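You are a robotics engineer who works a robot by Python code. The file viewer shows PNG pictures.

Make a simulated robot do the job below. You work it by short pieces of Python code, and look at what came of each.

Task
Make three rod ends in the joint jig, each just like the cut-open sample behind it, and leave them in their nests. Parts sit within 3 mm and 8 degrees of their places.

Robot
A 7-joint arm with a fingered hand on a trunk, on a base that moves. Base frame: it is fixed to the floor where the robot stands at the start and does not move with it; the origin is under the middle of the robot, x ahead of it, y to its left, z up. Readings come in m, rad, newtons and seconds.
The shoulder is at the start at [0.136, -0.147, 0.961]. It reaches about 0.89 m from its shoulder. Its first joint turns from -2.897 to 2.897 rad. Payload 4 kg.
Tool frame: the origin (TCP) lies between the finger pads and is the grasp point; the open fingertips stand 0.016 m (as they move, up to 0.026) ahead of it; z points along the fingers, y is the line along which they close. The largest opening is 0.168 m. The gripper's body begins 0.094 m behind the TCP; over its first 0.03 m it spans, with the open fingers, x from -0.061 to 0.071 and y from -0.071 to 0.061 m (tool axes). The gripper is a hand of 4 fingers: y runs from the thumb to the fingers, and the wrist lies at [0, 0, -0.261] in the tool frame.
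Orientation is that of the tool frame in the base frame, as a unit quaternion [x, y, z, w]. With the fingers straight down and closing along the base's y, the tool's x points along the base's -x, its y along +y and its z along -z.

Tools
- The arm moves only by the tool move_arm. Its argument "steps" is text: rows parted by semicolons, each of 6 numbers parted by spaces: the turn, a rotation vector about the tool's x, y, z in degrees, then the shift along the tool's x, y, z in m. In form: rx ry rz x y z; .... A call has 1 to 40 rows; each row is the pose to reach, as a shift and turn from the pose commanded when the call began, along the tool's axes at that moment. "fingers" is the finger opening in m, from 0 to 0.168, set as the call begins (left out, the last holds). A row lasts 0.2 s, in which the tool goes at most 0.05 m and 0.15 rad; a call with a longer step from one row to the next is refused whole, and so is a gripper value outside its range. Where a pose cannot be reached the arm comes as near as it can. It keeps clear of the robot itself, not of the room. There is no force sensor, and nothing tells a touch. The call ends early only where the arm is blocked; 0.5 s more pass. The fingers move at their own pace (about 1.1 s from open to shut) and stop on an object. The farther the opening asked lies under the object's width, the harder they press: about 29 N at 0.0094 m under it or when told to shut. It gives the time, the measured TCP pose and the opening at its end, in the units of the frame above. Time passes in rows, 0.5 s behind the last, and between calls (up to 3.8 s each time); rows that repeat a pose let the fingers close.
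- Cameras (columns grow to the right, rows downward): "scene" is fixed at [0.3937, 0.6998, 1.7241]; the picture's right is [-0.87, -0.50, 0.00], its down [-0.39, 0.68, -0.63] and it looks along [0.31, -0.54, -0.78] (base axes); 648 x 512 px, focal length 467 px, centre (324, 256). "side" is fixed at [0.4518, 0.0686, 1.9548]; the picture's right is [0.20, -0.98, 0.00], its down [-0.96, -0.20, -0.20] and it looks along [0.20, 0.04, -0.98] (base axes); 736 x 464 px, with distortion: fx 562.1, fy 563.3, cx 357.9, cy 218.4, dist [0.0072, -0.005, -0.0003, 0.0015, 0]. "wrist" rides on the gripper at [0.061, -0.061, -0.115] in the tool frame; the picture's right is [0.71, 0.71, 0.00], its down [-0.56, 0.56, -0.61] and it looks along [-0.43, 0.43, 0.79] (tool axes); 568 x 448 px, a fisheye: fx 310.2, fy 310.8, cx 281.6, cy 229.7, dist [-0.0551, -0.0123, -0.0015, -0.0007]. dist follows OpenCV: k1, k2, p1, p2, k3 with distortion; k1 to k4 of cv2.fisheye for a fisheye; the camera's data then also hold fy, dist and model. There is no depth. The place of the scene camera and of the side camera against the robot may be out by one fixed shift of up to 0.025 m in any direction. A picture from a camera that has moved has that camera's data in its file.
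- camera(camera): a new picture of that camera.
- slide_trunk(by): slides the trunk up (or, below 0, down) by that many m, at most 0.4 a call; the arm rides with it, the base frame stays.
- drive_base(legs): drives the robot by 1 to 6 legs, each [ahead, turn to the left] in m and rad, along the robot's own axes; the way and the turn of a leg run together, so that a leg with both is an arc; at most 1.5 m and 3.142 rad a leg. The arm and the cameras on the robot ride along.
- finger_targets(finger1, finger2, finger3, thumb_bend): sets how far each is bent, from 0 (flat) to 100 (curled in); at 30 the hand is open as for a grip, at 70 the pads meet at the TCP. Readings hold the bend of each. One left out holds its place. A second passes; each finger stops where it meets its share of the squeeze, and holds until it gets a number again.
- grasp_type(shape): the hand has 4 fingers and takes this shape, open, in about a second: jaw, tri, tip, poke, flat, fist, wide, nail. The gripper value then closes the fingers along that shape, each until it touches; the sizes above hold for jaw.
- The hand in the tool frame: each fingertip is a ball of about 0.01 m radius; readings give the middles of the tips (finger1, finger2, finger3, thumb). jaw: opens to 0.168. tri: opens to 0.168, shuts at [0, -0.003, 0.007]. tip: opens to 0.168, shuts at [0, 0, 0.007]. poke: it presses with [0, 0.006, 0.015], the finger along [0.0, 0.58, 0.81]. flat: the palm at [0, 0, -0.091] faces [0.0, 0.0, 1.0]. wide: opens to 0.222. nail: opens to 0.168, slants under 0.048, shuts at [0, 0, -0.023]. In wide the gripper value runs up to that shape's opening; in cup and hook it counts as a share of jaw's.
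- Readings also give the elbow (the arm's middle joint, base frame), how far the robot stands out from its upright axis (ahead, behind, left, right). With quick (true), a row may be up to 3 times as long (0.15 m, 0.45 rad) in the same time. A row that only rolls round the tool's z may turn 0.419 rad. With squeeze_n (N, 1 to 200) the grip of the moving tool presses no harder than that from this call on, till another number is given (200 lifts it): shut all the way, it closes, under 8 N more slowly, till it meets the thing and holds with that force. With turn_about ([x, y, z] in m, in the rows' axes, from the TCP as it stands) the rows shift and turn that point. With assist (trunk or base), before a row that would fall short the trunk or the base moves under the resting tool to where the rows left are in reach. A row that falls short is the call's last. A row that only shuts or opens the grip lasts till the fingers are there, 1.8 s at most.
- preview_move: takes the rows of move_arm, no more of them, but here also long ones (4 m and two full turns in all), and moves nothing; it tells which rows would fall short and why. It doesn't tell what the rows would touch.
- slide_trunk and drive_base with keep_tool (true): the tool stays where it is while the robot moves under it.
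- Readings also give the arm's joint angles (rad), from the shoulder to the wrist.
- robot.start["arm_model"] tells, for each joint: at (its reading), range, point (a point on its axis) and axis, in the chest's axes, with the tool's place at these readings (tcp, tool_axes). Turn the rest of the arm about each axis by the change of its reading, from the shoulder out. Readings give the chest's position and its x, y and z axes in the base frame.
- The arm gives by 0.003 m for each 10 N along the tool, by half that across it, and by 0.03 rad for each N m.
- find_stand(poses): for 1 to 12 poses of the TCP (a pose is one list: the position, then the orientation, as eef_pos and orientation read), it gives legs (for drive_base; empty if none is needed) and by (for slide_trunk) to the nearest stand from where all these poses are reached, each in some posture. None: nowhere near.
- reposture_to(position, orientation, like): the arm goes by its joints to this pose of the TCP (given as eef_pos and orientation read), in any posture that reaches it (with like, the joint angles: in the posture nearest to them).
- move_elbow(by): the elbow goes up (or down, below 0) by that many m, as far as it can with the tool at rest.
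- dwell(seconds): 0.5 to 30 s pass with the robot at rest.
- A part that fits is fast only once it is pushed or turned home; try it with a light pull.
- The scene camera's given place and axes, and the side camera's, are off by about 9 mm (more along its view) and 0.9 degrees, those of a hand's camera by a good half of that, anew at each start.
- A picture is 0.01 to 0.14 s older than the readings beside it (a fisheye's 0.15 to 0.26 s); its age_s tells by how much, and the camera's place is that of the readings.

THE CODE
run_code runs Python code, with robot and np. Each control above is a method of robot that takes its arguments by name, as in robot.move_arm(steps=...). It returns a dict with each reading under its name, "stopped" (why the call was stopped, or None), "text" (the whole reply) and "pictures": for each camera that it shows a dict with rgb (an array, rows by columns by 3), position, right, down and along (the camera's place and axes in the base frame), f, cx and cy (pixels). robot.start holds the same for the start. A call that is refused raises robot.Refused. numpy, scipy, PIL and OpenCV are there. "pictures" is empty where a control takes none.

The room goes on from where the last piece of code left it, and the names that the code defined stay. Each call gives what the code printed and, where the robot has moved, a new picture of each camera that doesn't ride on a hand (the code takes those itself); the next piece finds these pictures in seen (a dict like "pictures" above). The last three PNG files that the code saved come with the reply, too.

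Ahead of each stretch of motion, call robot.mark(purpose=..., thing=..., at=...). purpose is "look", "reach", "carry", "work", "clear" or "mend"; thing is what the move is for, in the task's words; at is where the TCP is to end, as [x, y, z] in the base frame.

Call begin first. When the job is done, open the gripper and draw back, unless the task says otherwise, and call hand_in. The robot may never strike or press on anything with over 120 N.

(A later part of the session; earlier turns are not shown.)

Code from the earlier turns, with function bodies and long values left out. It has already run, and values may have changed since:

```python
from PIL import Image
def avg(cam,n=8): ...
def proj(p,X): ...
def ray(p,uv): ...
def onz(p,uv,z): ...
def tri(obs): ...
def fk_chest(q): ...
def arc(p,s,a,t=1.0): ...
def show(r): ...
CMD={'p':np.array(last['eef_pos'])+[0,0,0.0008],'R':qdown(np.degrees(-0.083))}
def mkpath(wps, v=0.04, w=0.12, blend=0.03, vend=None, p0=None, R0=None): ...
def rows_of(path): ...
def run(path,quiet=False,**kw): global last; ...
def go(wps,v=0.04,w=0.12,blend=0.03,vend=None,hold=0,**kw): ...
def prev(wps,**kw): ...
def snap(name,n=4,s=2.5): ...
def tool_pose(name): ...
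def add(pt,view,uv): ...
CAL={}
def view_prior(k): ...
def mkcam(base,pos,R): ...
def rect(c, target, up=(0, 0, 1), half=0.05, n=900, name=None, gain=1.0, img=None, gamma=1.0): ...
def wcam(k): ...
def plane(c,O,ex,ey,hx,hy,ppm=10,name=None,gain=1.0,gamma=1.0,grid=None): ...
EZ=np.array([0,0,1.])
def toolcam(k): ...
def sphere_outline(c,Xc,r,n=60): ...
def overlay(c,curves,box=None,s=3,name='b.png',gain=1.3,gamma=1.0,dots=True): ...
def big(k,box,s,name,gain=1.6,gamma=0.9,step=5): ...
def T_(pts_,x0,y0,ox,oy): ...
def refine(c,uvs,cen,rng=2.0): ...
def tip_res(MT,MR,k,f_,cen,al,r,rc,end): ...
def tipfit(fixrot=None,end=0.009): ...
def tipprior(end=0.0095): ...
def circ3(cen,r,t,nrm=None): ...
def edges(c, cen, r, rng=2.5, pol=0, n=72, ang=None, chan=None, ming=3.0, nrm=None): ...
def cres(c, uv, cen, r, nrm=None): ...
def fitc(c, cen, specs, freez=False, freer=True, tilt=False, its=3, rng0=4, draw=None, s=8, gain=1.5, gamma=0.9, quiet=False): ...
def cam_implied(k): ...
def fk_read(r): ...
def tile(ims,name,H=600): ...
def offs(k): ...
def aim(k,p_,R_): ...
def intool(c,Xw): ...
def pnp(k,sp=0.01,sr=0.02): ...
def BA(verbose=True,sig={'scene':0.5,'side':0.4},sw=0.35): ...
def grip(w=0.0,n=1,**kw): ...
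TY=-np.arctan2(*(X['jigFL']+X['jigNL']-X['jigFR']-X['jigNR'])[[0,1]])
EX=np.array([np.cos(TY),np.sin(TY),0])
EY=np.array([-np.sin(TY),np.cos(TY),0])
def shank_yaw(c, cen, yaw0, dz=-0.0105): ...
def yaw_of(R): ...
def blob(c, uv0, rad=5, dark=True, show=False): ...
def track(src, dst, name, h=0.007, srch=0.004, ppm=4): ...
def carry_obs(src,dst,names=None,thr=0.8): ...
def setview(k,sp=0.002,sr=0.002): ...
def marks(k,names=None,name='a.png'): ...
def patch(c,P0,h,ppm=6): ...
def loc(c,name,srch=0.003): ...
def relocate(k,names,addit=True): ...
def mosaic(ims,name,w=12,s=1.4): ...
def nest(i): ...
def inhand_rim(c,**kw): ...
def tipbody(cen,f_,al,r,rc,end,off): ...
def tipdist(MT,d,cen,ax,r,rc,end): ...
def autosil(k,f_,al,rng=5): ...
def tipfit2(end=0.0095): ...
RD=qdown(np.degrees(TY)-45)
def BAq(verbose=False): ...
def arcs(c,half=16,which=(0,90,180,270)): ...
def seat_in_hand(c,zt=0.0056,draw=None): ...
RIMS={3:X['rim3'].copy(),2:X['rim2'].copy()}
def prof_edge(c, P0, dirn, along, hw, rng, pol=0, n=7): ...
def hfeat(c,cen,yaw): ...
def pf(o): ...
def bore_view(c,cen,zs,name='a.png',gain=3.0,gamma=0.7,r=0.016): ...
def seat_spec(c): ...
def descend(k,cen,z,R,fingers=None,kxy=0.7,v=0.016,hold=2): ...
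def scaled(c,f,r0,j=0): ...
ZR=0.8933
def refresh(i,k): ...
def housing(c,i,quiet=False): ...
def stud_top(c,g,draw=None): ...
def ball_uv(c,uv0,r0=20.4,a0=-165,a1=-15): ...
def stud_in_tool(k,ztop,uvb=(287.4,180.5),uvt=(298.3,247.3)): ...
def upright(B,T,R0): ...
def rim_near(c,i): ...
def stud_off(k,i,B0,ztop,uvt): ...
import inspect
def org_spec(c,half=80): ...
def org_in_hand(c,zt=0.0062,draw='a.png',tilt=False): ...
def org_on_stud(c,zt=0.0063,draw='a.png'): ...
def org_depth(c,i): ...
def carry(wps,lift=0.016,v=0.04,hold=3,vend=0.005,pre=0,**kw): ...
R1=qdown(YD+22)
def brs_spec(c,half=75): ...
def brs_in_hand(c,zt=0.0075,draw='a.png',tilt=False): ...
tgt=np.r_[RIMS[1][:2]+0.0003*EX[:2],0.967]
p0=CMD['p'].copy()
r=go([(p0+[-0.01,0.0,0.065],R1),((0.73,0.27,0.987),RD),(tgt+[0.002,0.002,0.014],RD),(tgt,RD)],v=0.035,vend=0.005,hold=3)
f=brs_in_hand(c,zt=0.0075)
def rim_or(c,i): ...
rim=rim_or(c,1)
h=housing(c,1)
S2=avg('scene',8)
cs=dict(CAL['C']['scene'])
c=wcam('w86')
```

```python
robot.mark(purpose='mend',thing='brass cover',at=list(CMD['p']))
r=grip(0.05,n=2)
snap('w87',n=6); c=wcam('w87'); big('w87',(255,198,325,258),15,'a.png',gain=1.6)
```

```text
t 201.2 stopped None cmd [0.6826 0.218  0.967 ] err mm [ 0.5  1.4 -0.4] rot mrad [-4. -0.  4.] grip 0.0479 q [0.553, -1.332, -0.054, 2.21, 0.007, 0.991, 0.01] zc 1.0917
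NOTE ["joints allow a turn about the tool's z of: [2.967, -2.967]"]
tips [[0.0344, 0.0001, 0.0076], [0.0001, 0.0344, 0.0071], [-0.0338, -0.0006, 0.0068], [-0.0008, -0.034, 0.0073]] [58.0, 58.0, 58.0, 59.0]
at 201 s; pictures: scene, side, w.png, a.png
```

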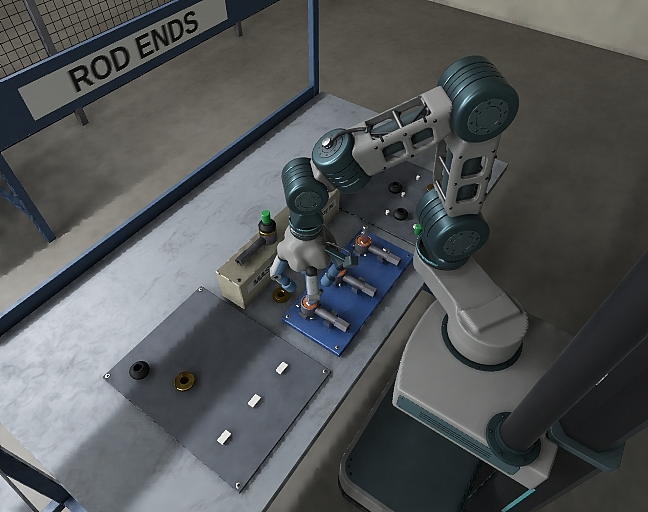

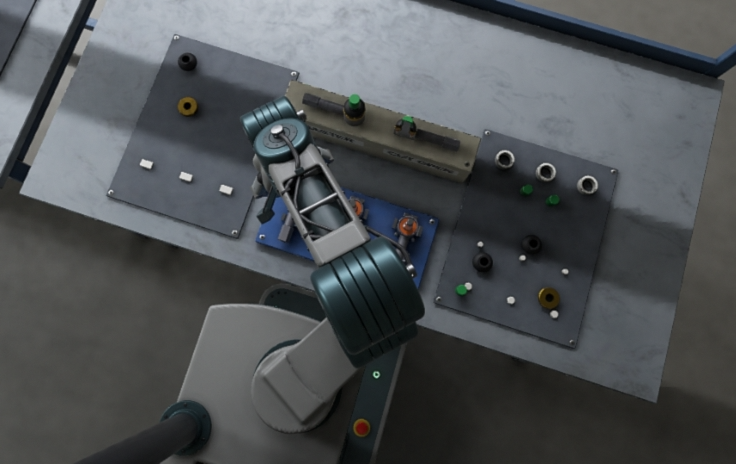

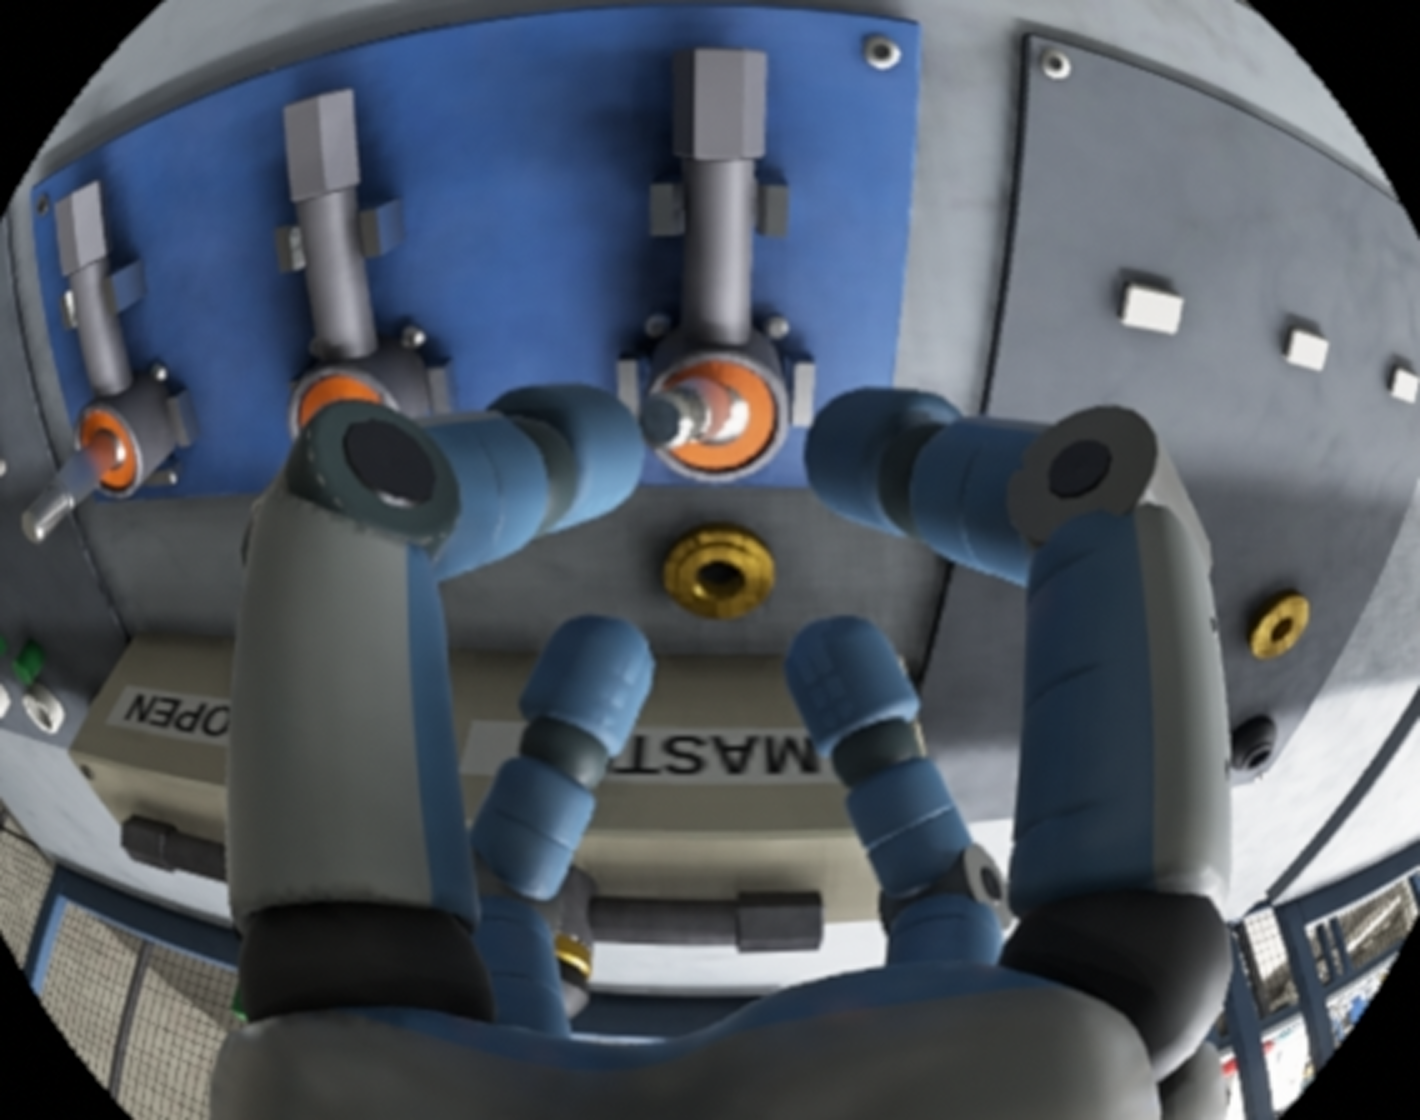

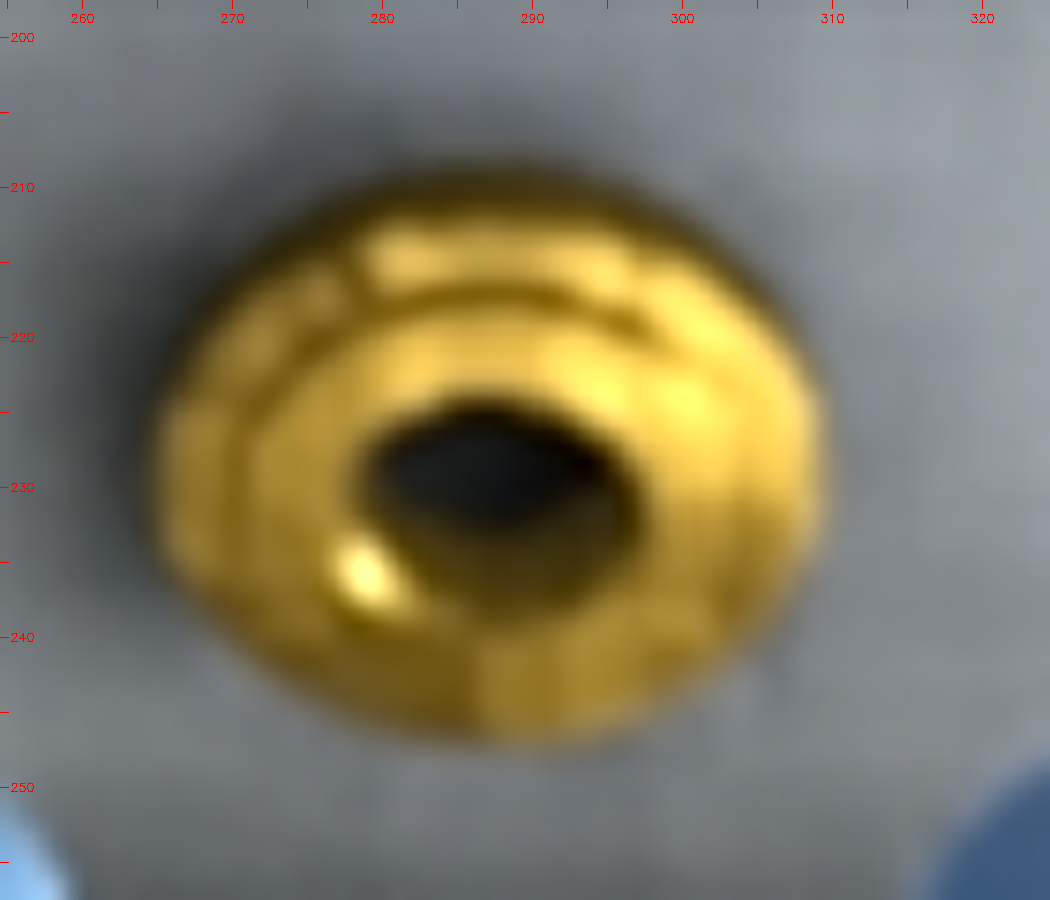

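```python
c=wcam('w87')
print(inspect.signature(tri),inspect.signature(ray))
rim=fitc(c,RIMS[1],[dict(r=0.0193,pol=-1,ang=[(-60,170)])],rng0=3,freer=False)['cen']
N1=RIMS[1].copy()
def tf(p): d=np.atleast_2d(p)-N1; return np.c_[d@EX,d@EY,np.atleast_2d(p)[:,2]]
def ft(a,b,z): return np.r_[N1[:2]+a*EX[:2]+b*EY[:2],z]
uv=(661/2.5-.3,420/2.5-.3)
for z in (0.935,0.938,0.941): 
    p=onz(c,uv,z)[0]; print('top',tf(p),np.linalg.norm(p-np.r_[rim[:2],0.882]),'scene px',proj(cs,p))
fb=fitc(c,onz(c,(287.3,230),0.8585)[0],[dict(r=0.02,pol=-1,chan=(.5,.5,-1),ang=[(-95,85)])],rng0=3,draw='b.png',s=12); print('cover',tf(fb['cen']))
print('tray edge',[tf(onz(c,np.array(q)/2.5,0.8555))[0].round(4) for q in((1030,40),(1005,250),(985,400),(945,570),(925,670))])
print('jig far edge',[tf(onz(c,np.array(q)/2.5,0.863))[0].round(4) for q in((150,498),(660,484),(800,486))])
print('block foot',[tf(onz(c,np.array(q)/2.5,0.8505))[0].round(4) for q in((135,640),(480,653),(720,657),(903,657))])
print('corner',tf(np.array([0.8157,0.2815,0.94])), 'jig corner',tf(onz(c,np.array((919,20))/2.5,0.863)))
big('w87',(350,0,430,290),4,'a.png',gain=1.3);
```

```text
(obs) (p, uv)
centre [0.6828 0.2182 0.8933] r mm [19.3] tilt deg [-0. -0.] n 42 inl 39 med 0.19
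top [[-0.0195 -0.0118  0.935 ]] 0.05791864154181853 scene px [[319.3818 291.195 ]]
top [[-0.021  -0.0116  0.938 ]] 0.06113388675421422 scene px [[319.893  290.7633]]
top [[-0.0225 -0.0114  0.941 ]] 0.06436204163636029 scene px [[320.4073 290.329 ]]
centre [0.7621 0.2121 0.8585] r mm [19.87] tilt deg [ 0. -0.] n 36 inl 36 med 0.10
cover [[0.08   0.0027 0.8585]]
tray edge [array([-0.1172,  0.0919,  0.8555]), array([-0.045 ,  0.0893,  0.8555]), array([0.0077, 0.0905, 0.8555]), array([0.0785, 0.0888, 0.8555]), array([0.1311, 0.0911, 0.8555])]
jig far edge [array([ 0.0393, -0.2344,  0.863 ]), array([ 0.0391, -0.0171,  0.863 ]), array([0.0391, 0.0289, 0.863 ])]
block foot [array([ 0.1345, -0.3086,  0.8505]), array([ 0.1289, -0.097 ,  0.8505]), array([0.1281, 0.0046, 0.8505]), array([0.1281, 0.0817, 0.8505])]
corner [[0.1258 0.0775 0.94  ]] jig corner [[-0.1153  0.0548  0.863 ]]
at 201 s; pictures: b.png, a.png
```

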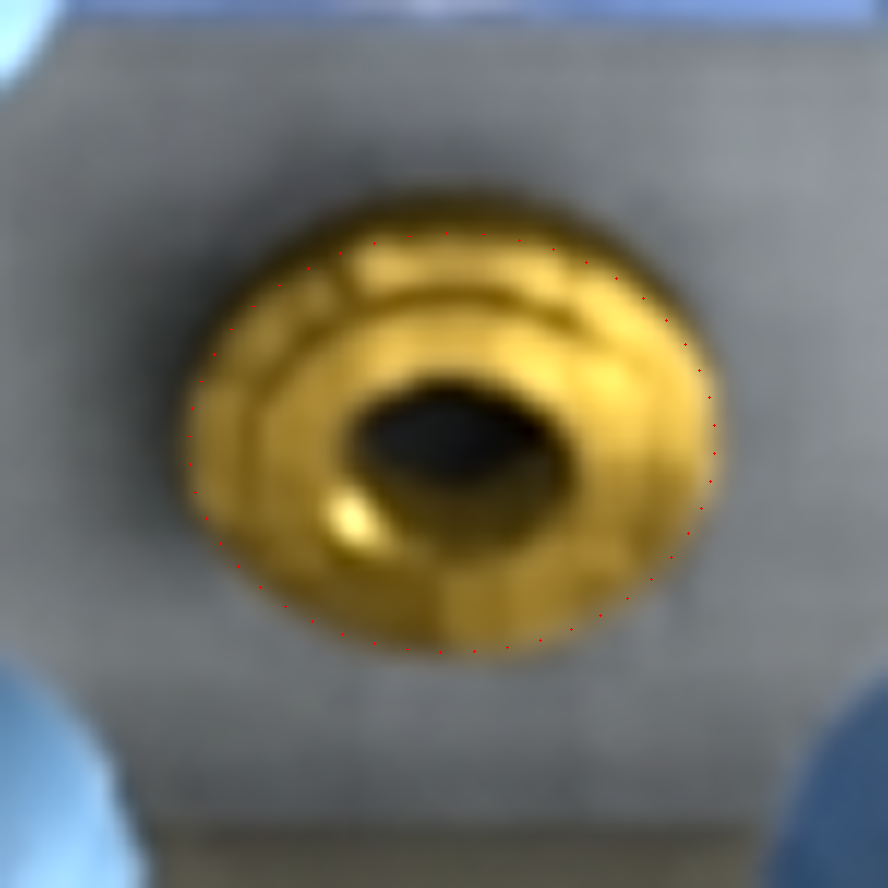

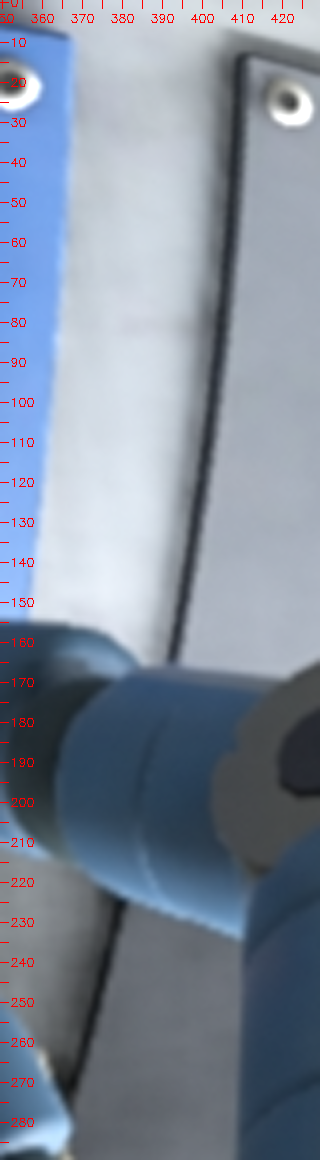

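```python
ct=toolcam('w86')
def onplane(c,uv,n,d):
    D=np.atleast_2d(ray(c,np.atleast_2d(uv)))[0]; o=c['position']; return o+D*(d-o@n)/(D@n)
for yy in(-0.009,-0.0115):
    print(yy,[ (onplane(ct,np.array(q)/2.5-.3,np.array([0,1,0]),yy)*1000).round(1) for q in((970,527),(1015,465),(1048,500),(905,580),(930,500))])
a=plane(ct,np.array([0.04,-0.0105,-0.045]),np.array([1,0,0]),np.array([0,0,-1]),0.045,0.07,ppm=6,gain=1.8,grid=0.01)
b=plane(ct,np.array([0,0.04,-0.045]),np.array([0,1,0]),np.array([0,0,-1]),0.045,0.07,ppm=6,gain=1.8,grid=0.01)
p_,R_=wcam('w86')['tool']
v=cs['position']-p_; v[2]=0; v/=np.linalg.norm(v); ex=np.cross(EZ,v); print('scene dir in tool',R_.inv().apply(v),R_.inv().apply(ex))
d_=plane(cs,p_+[0,0,0.045],ex,EZ,0.09,0.07,ppm=6,gain=1.5,grid=0.01)
Image.fromarray(np.hstack([a,b])).save('a.png'); Image.fromarray(d_).save('b.png')
```

```text
-0.009 [array([ 49.9,  -9. , -39.1]), array([ 58.9,  -9. , -34.4]), array([ 60. ,  -9. , -43.8]), array([ 39.4,  -9. , -40.1]), array([ 46.5,  -9. , -29.3])]
-0.0115 [array([ 50.4, -11.5, -42.3]), array([ 59. , -11.5, -37.9]), array([ 60.1, -11.5, -46.8]), array([ 40.4, -11.5, -43.3]), array([ 47.2, -11.5, -32.9])]
scene dir in tool [ 0.9922  0.1247 -0.0034] [ 0.1247 -0.9922  0.0044]
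at 201 s; pictures: a.png, b.png
```

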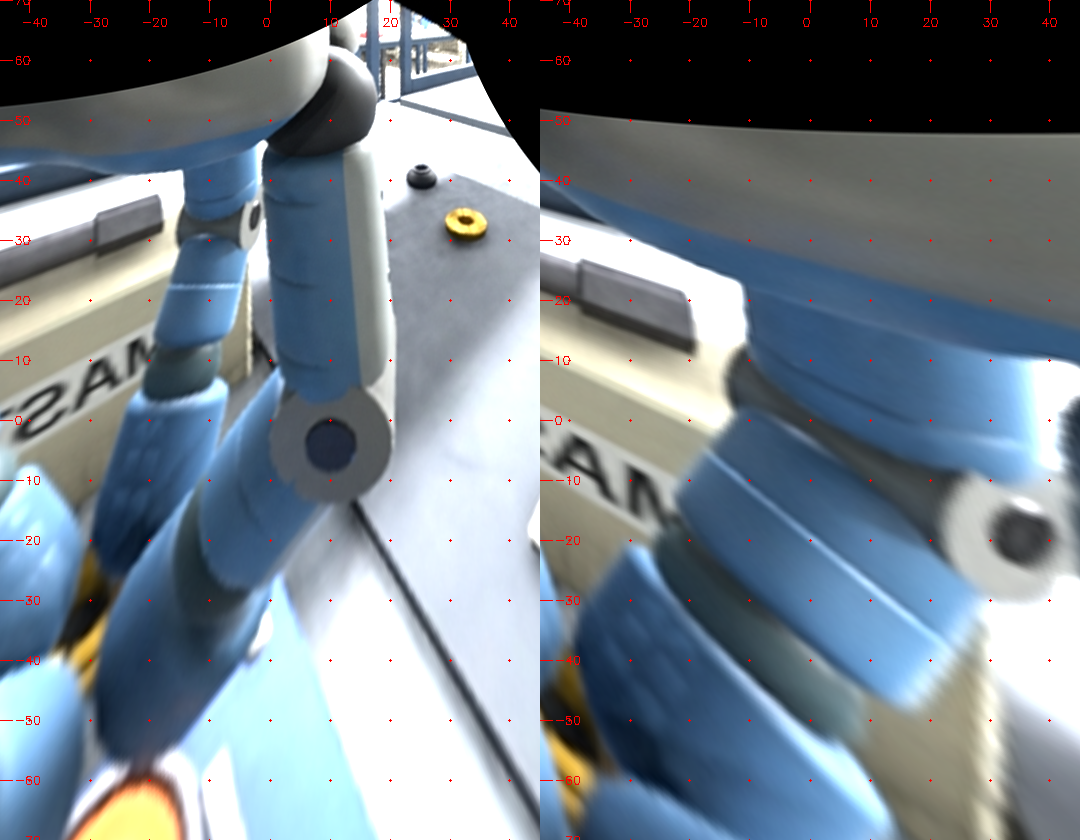

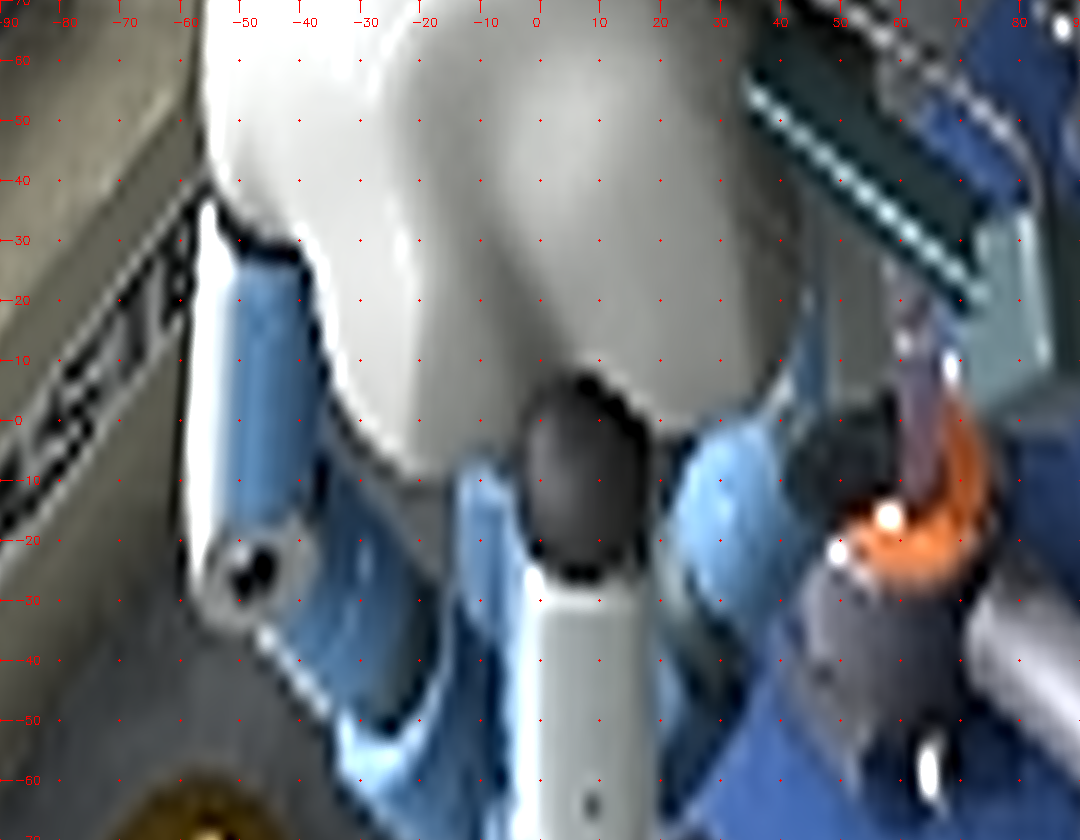

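```python
robot.mark(purpose='mend',thing='ball stud',at=list(ft(0,0,0.934)))
r=go([(ft(-0.017,-0.009,0.957),RD),(ft(-0.017,-0.009,0.934),RD)],v=0.014,vend=0.005,blend=0.008,hold=1)
snap('w88')
print(proj(wcam('w88'),ft(-0.0215,-0.0115,0.939))*2.5)
```

```text
t 202.8 stopped None cmd [0.6644 0.2109 0.934 ] err mm [-2.4  0.4  1.4] rot mrad [-4. -0.  4.] grip 0.0479 q [0.567, -1.372, -0.047, 2.332, 0.005, 0.864, 0.038] zc 1.0917
NOTE ["joints allow a turn about the tool's z of: [2.967, -2.967]"]
[[710.8392 593.7169]]
at 203 s; pictures: scene, side, w.png
```

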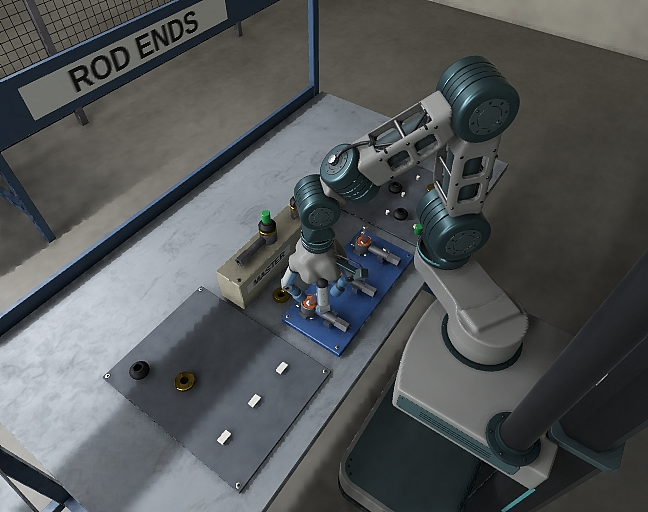

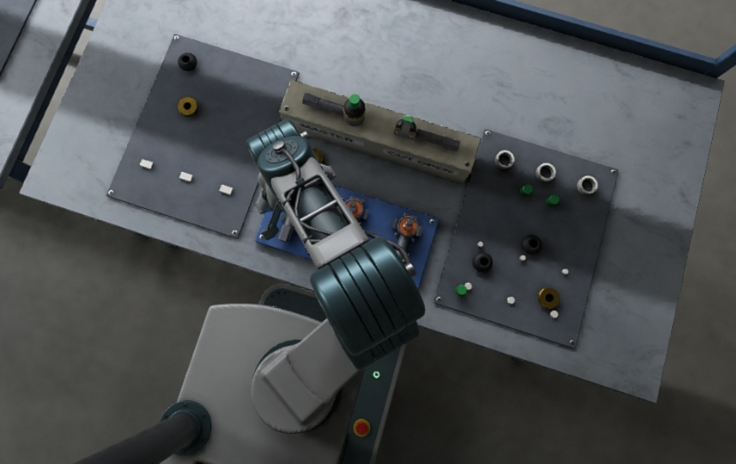

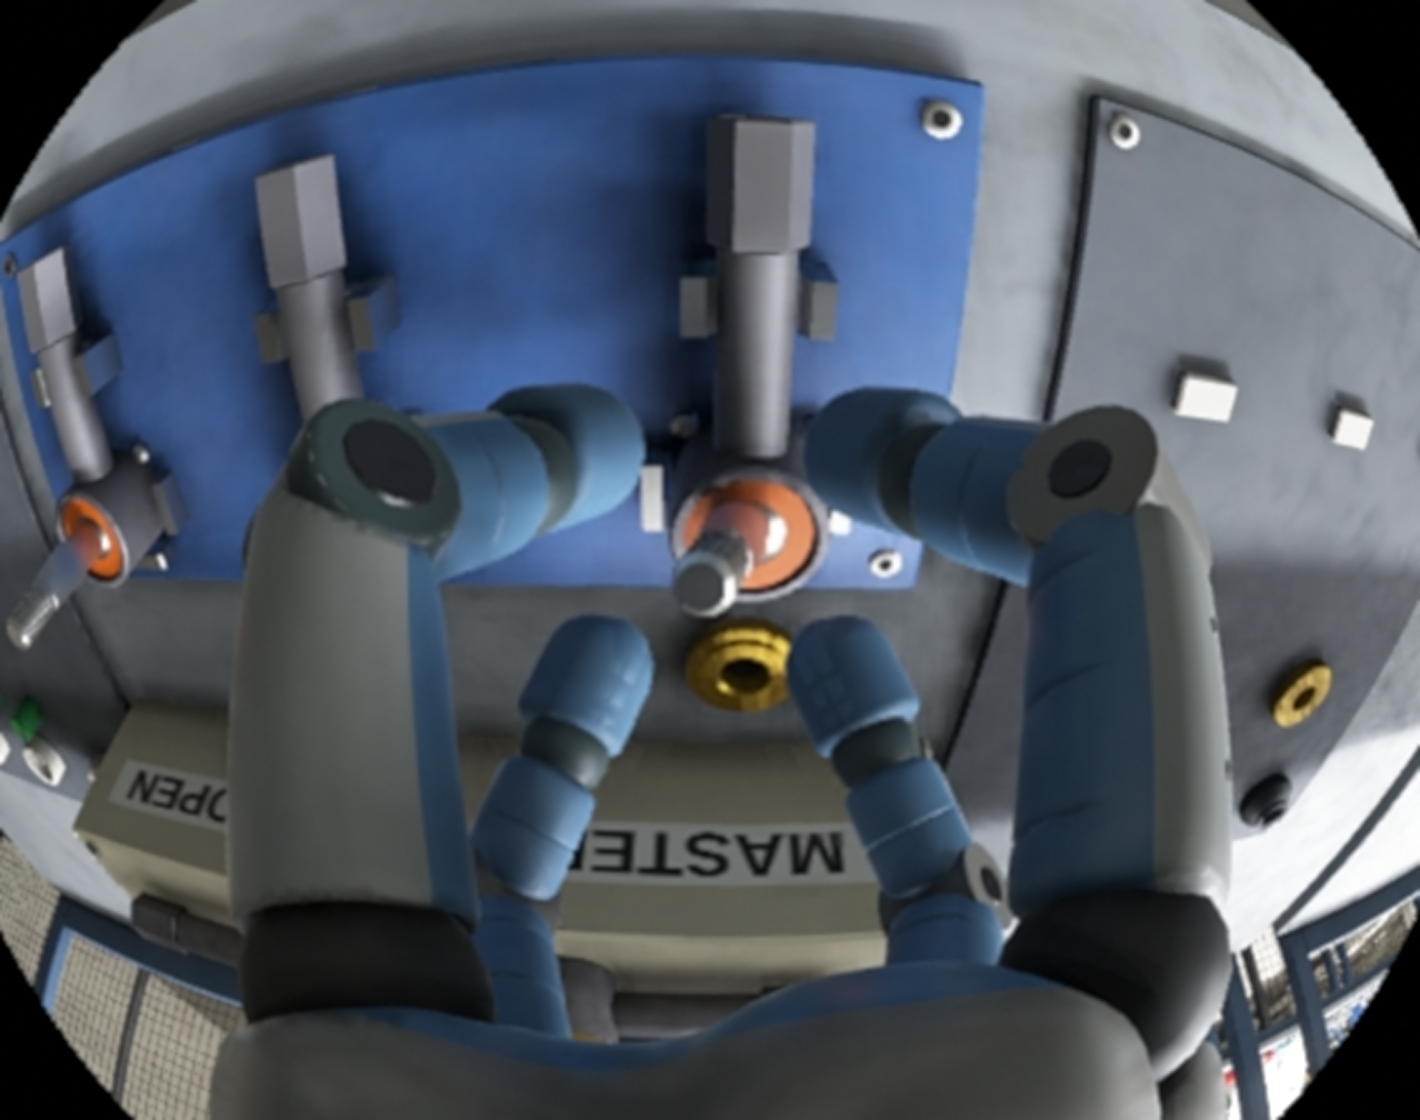

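```python
p0=CMD['p'].copy(); p1=ft(0.0015,0.0003,0.9345)
path=[(p0+0.0015*EX,RD)]*2+mkpath([(p1,RD)],v=0.005,vend=0.002,p0=p0+0.0015*EX)+[(p1,RD)]*2
r=run(path,fingers=0.013,squeeze_n=5); print(r['fingertips'])
snap('w89'); big('w89',(255,150,325,270),9,'a.png',gain=1.3)
c=wcam('w89'); rim=rim_or(c,1)
```

```text
t 205.0 stopped None cmd [0.6838 0.2181 0.9345] err mm [-1.3 -0.7  0. ] rot mrad [-4. -0.  4.] grip 0.012 q [0.546, -1.319, 0.009, 2.265, 0.005, 0.873, 0.007] zc 1.0917
NOTE ["joints allow a turn about the tool's z of: [2.967, -2.967]"]
[[0.0162, -0.0003, 0.0068], [0.0004, 0.0166, 0.0062], [-0.016, -0.0008, 0.0073], [-0.0002, -0.016, 0.0065]]
centre [0.6816 0.2172 0.8933] r mm [19.3 16.8] tilt deg [-0. -0.] n 30 inl 23 med 0.21
at 205 s; pictures: scene, side, w.png, a.png, b.png
```

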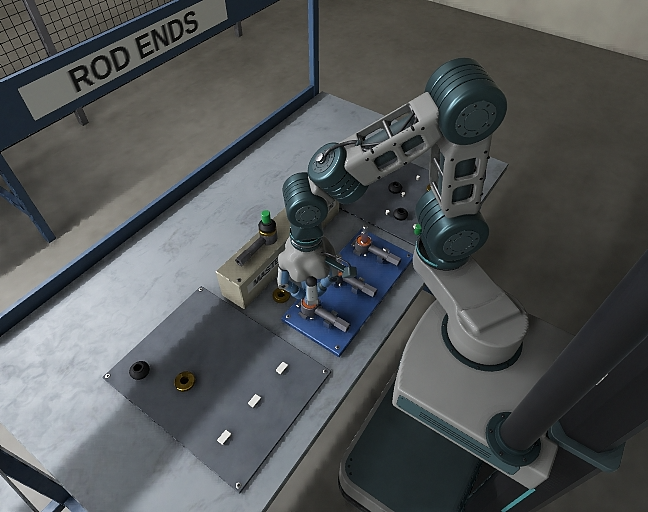

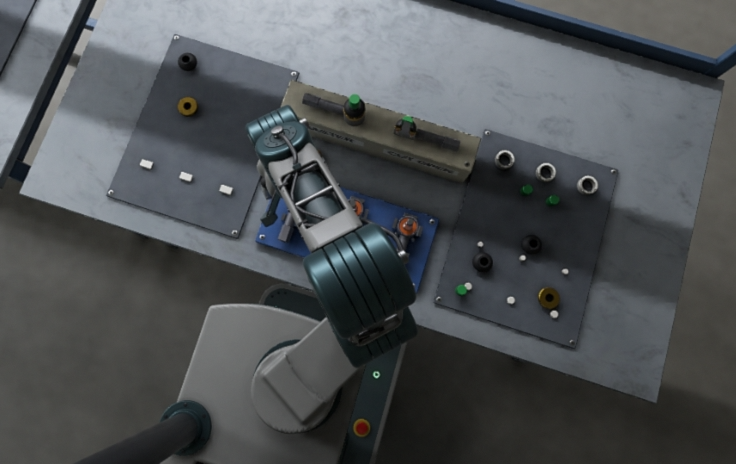

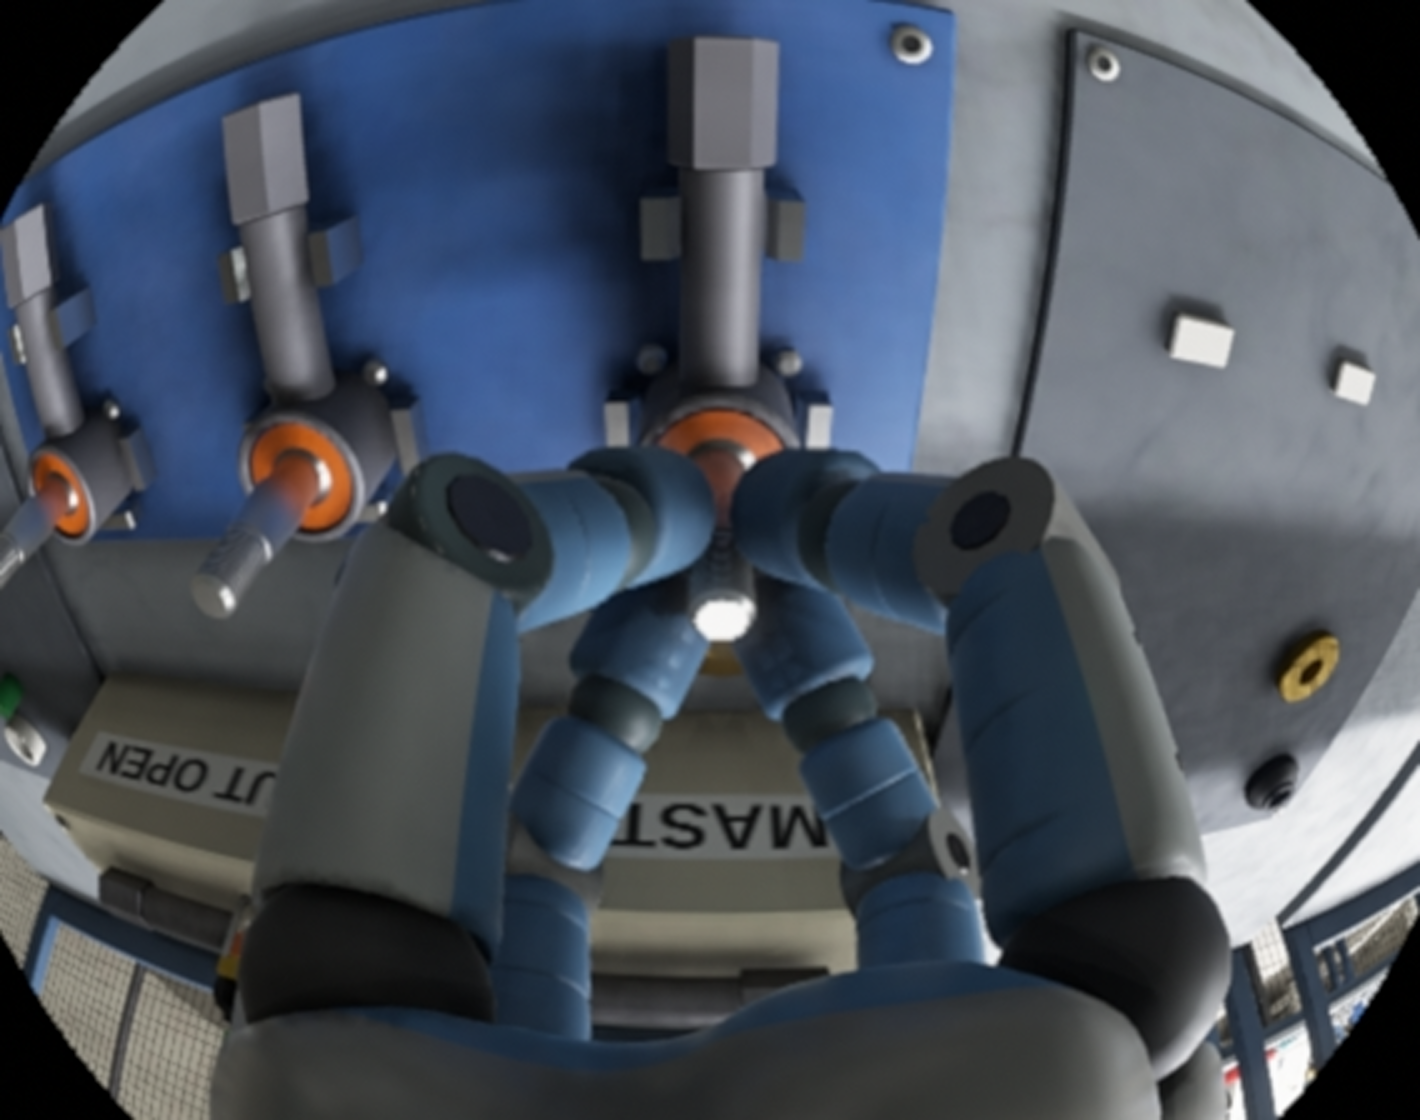

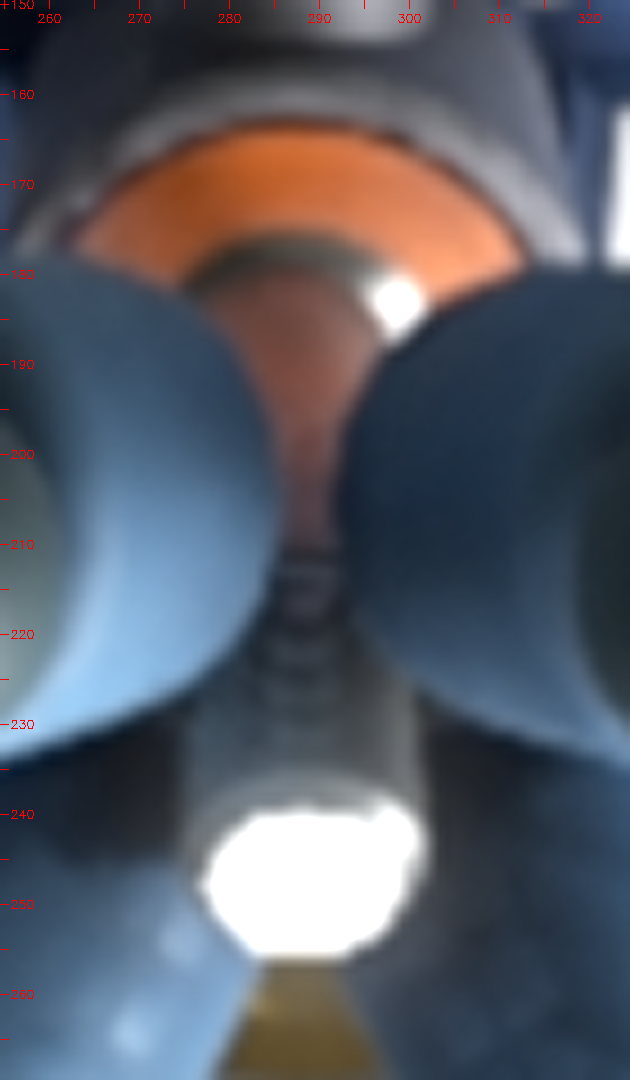

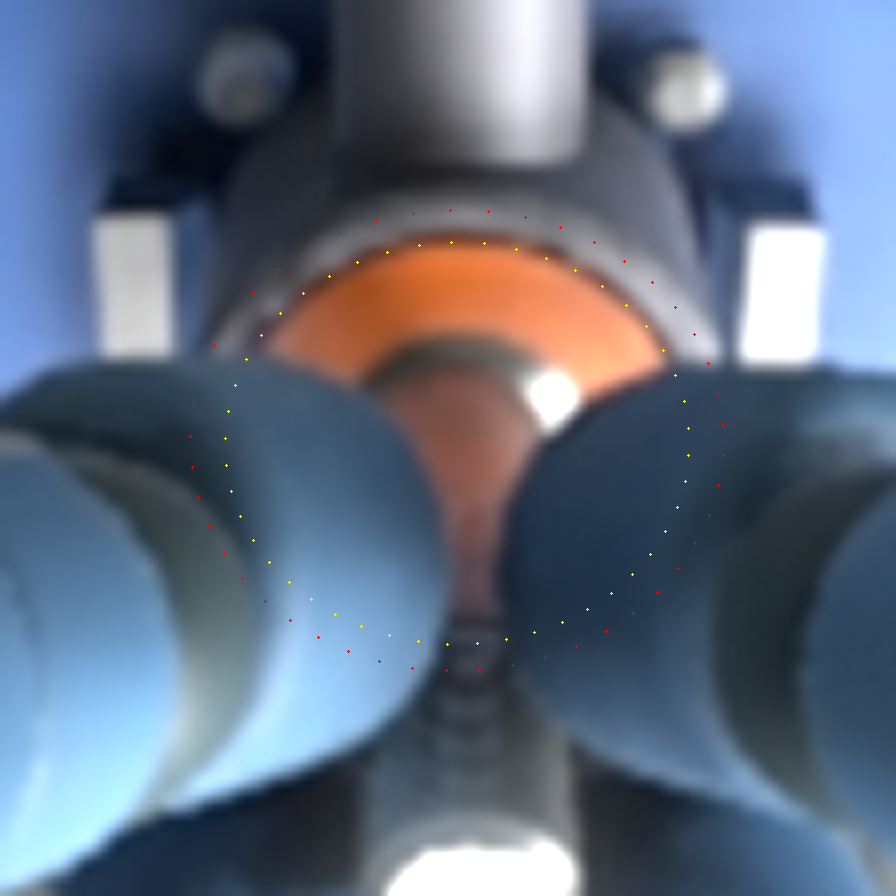

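```python
r=grip(0.04,n=2)
snap('w90'); c=wcam('w90'); rim=org_depth(c,1)
top=stud_top(c,rim+[0,0,0.0495]); d=top-rim; print('top-rim',round(d@EX*1000,2),round(d@EY*1000,2),round(d[2]*1000,2))
def side(k,i,rim=None,ppm=10):
    c=wcam(k); rim=RIMS[i] if rim is None else rim
    return plane(c,rim+[0,0,0.015],-EY,EZ,0.024,0.045,ppm=ppm,gain=1.4,grid=0.005)
Image.fromarray(np.hstack([side('w90',1,rim),side('w81',1,np.array([0.6828,0.2182,ZR])),side('w46',1,np.array([0.6822,0.2184,ZR]))])).save('b.png')
```

```text
t 206.3 stopped None cmd [0.6838 0.2181 0.9345] err mm [-1.6 -1.  -0.1] rot mrad [-4. -0.  4.] grip 0.0392 q [0.548, -1.321, 0.009, 2.265, 0.005, 0.873, 0.007] zc 1.0917
NOTE ["joints allow a turn about the tool's z of: [2.967, -2.967]"]
tips [[0.0288, -0.0004, 0.007], [0.0006, 0.0289, 0.0064], [-0.0307, -0.0002, 0.0074], [0.0001, -0.0303, 0.0068]] [60.0, 61.0, 60.0, 61.0]
centre [0.6812 0.2182 0.8933] r mm [19.6] tilt deg [-0. -0.] n 20 inl 12 med 0.26
centre [0.6815 0.2176 0.8913] r mm [ 8.8 16. ] tilt deg [-0. -0.] n 55 inl 45 med 0.16
orange top - rim (mm) [-0.06 -0.54 -1.36]
centre [0.6815 0.2175 0.942 ] r mm [5.8] tilt deg [-0. -0.] n 31 inl 23 med 0.20
stud top in tool [ 0.9 -1.1 -7.6]
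top-rim 0.43 -0.65 49.5
at 206 s; pictures: scene, side, w.png, a.png, b.png
```

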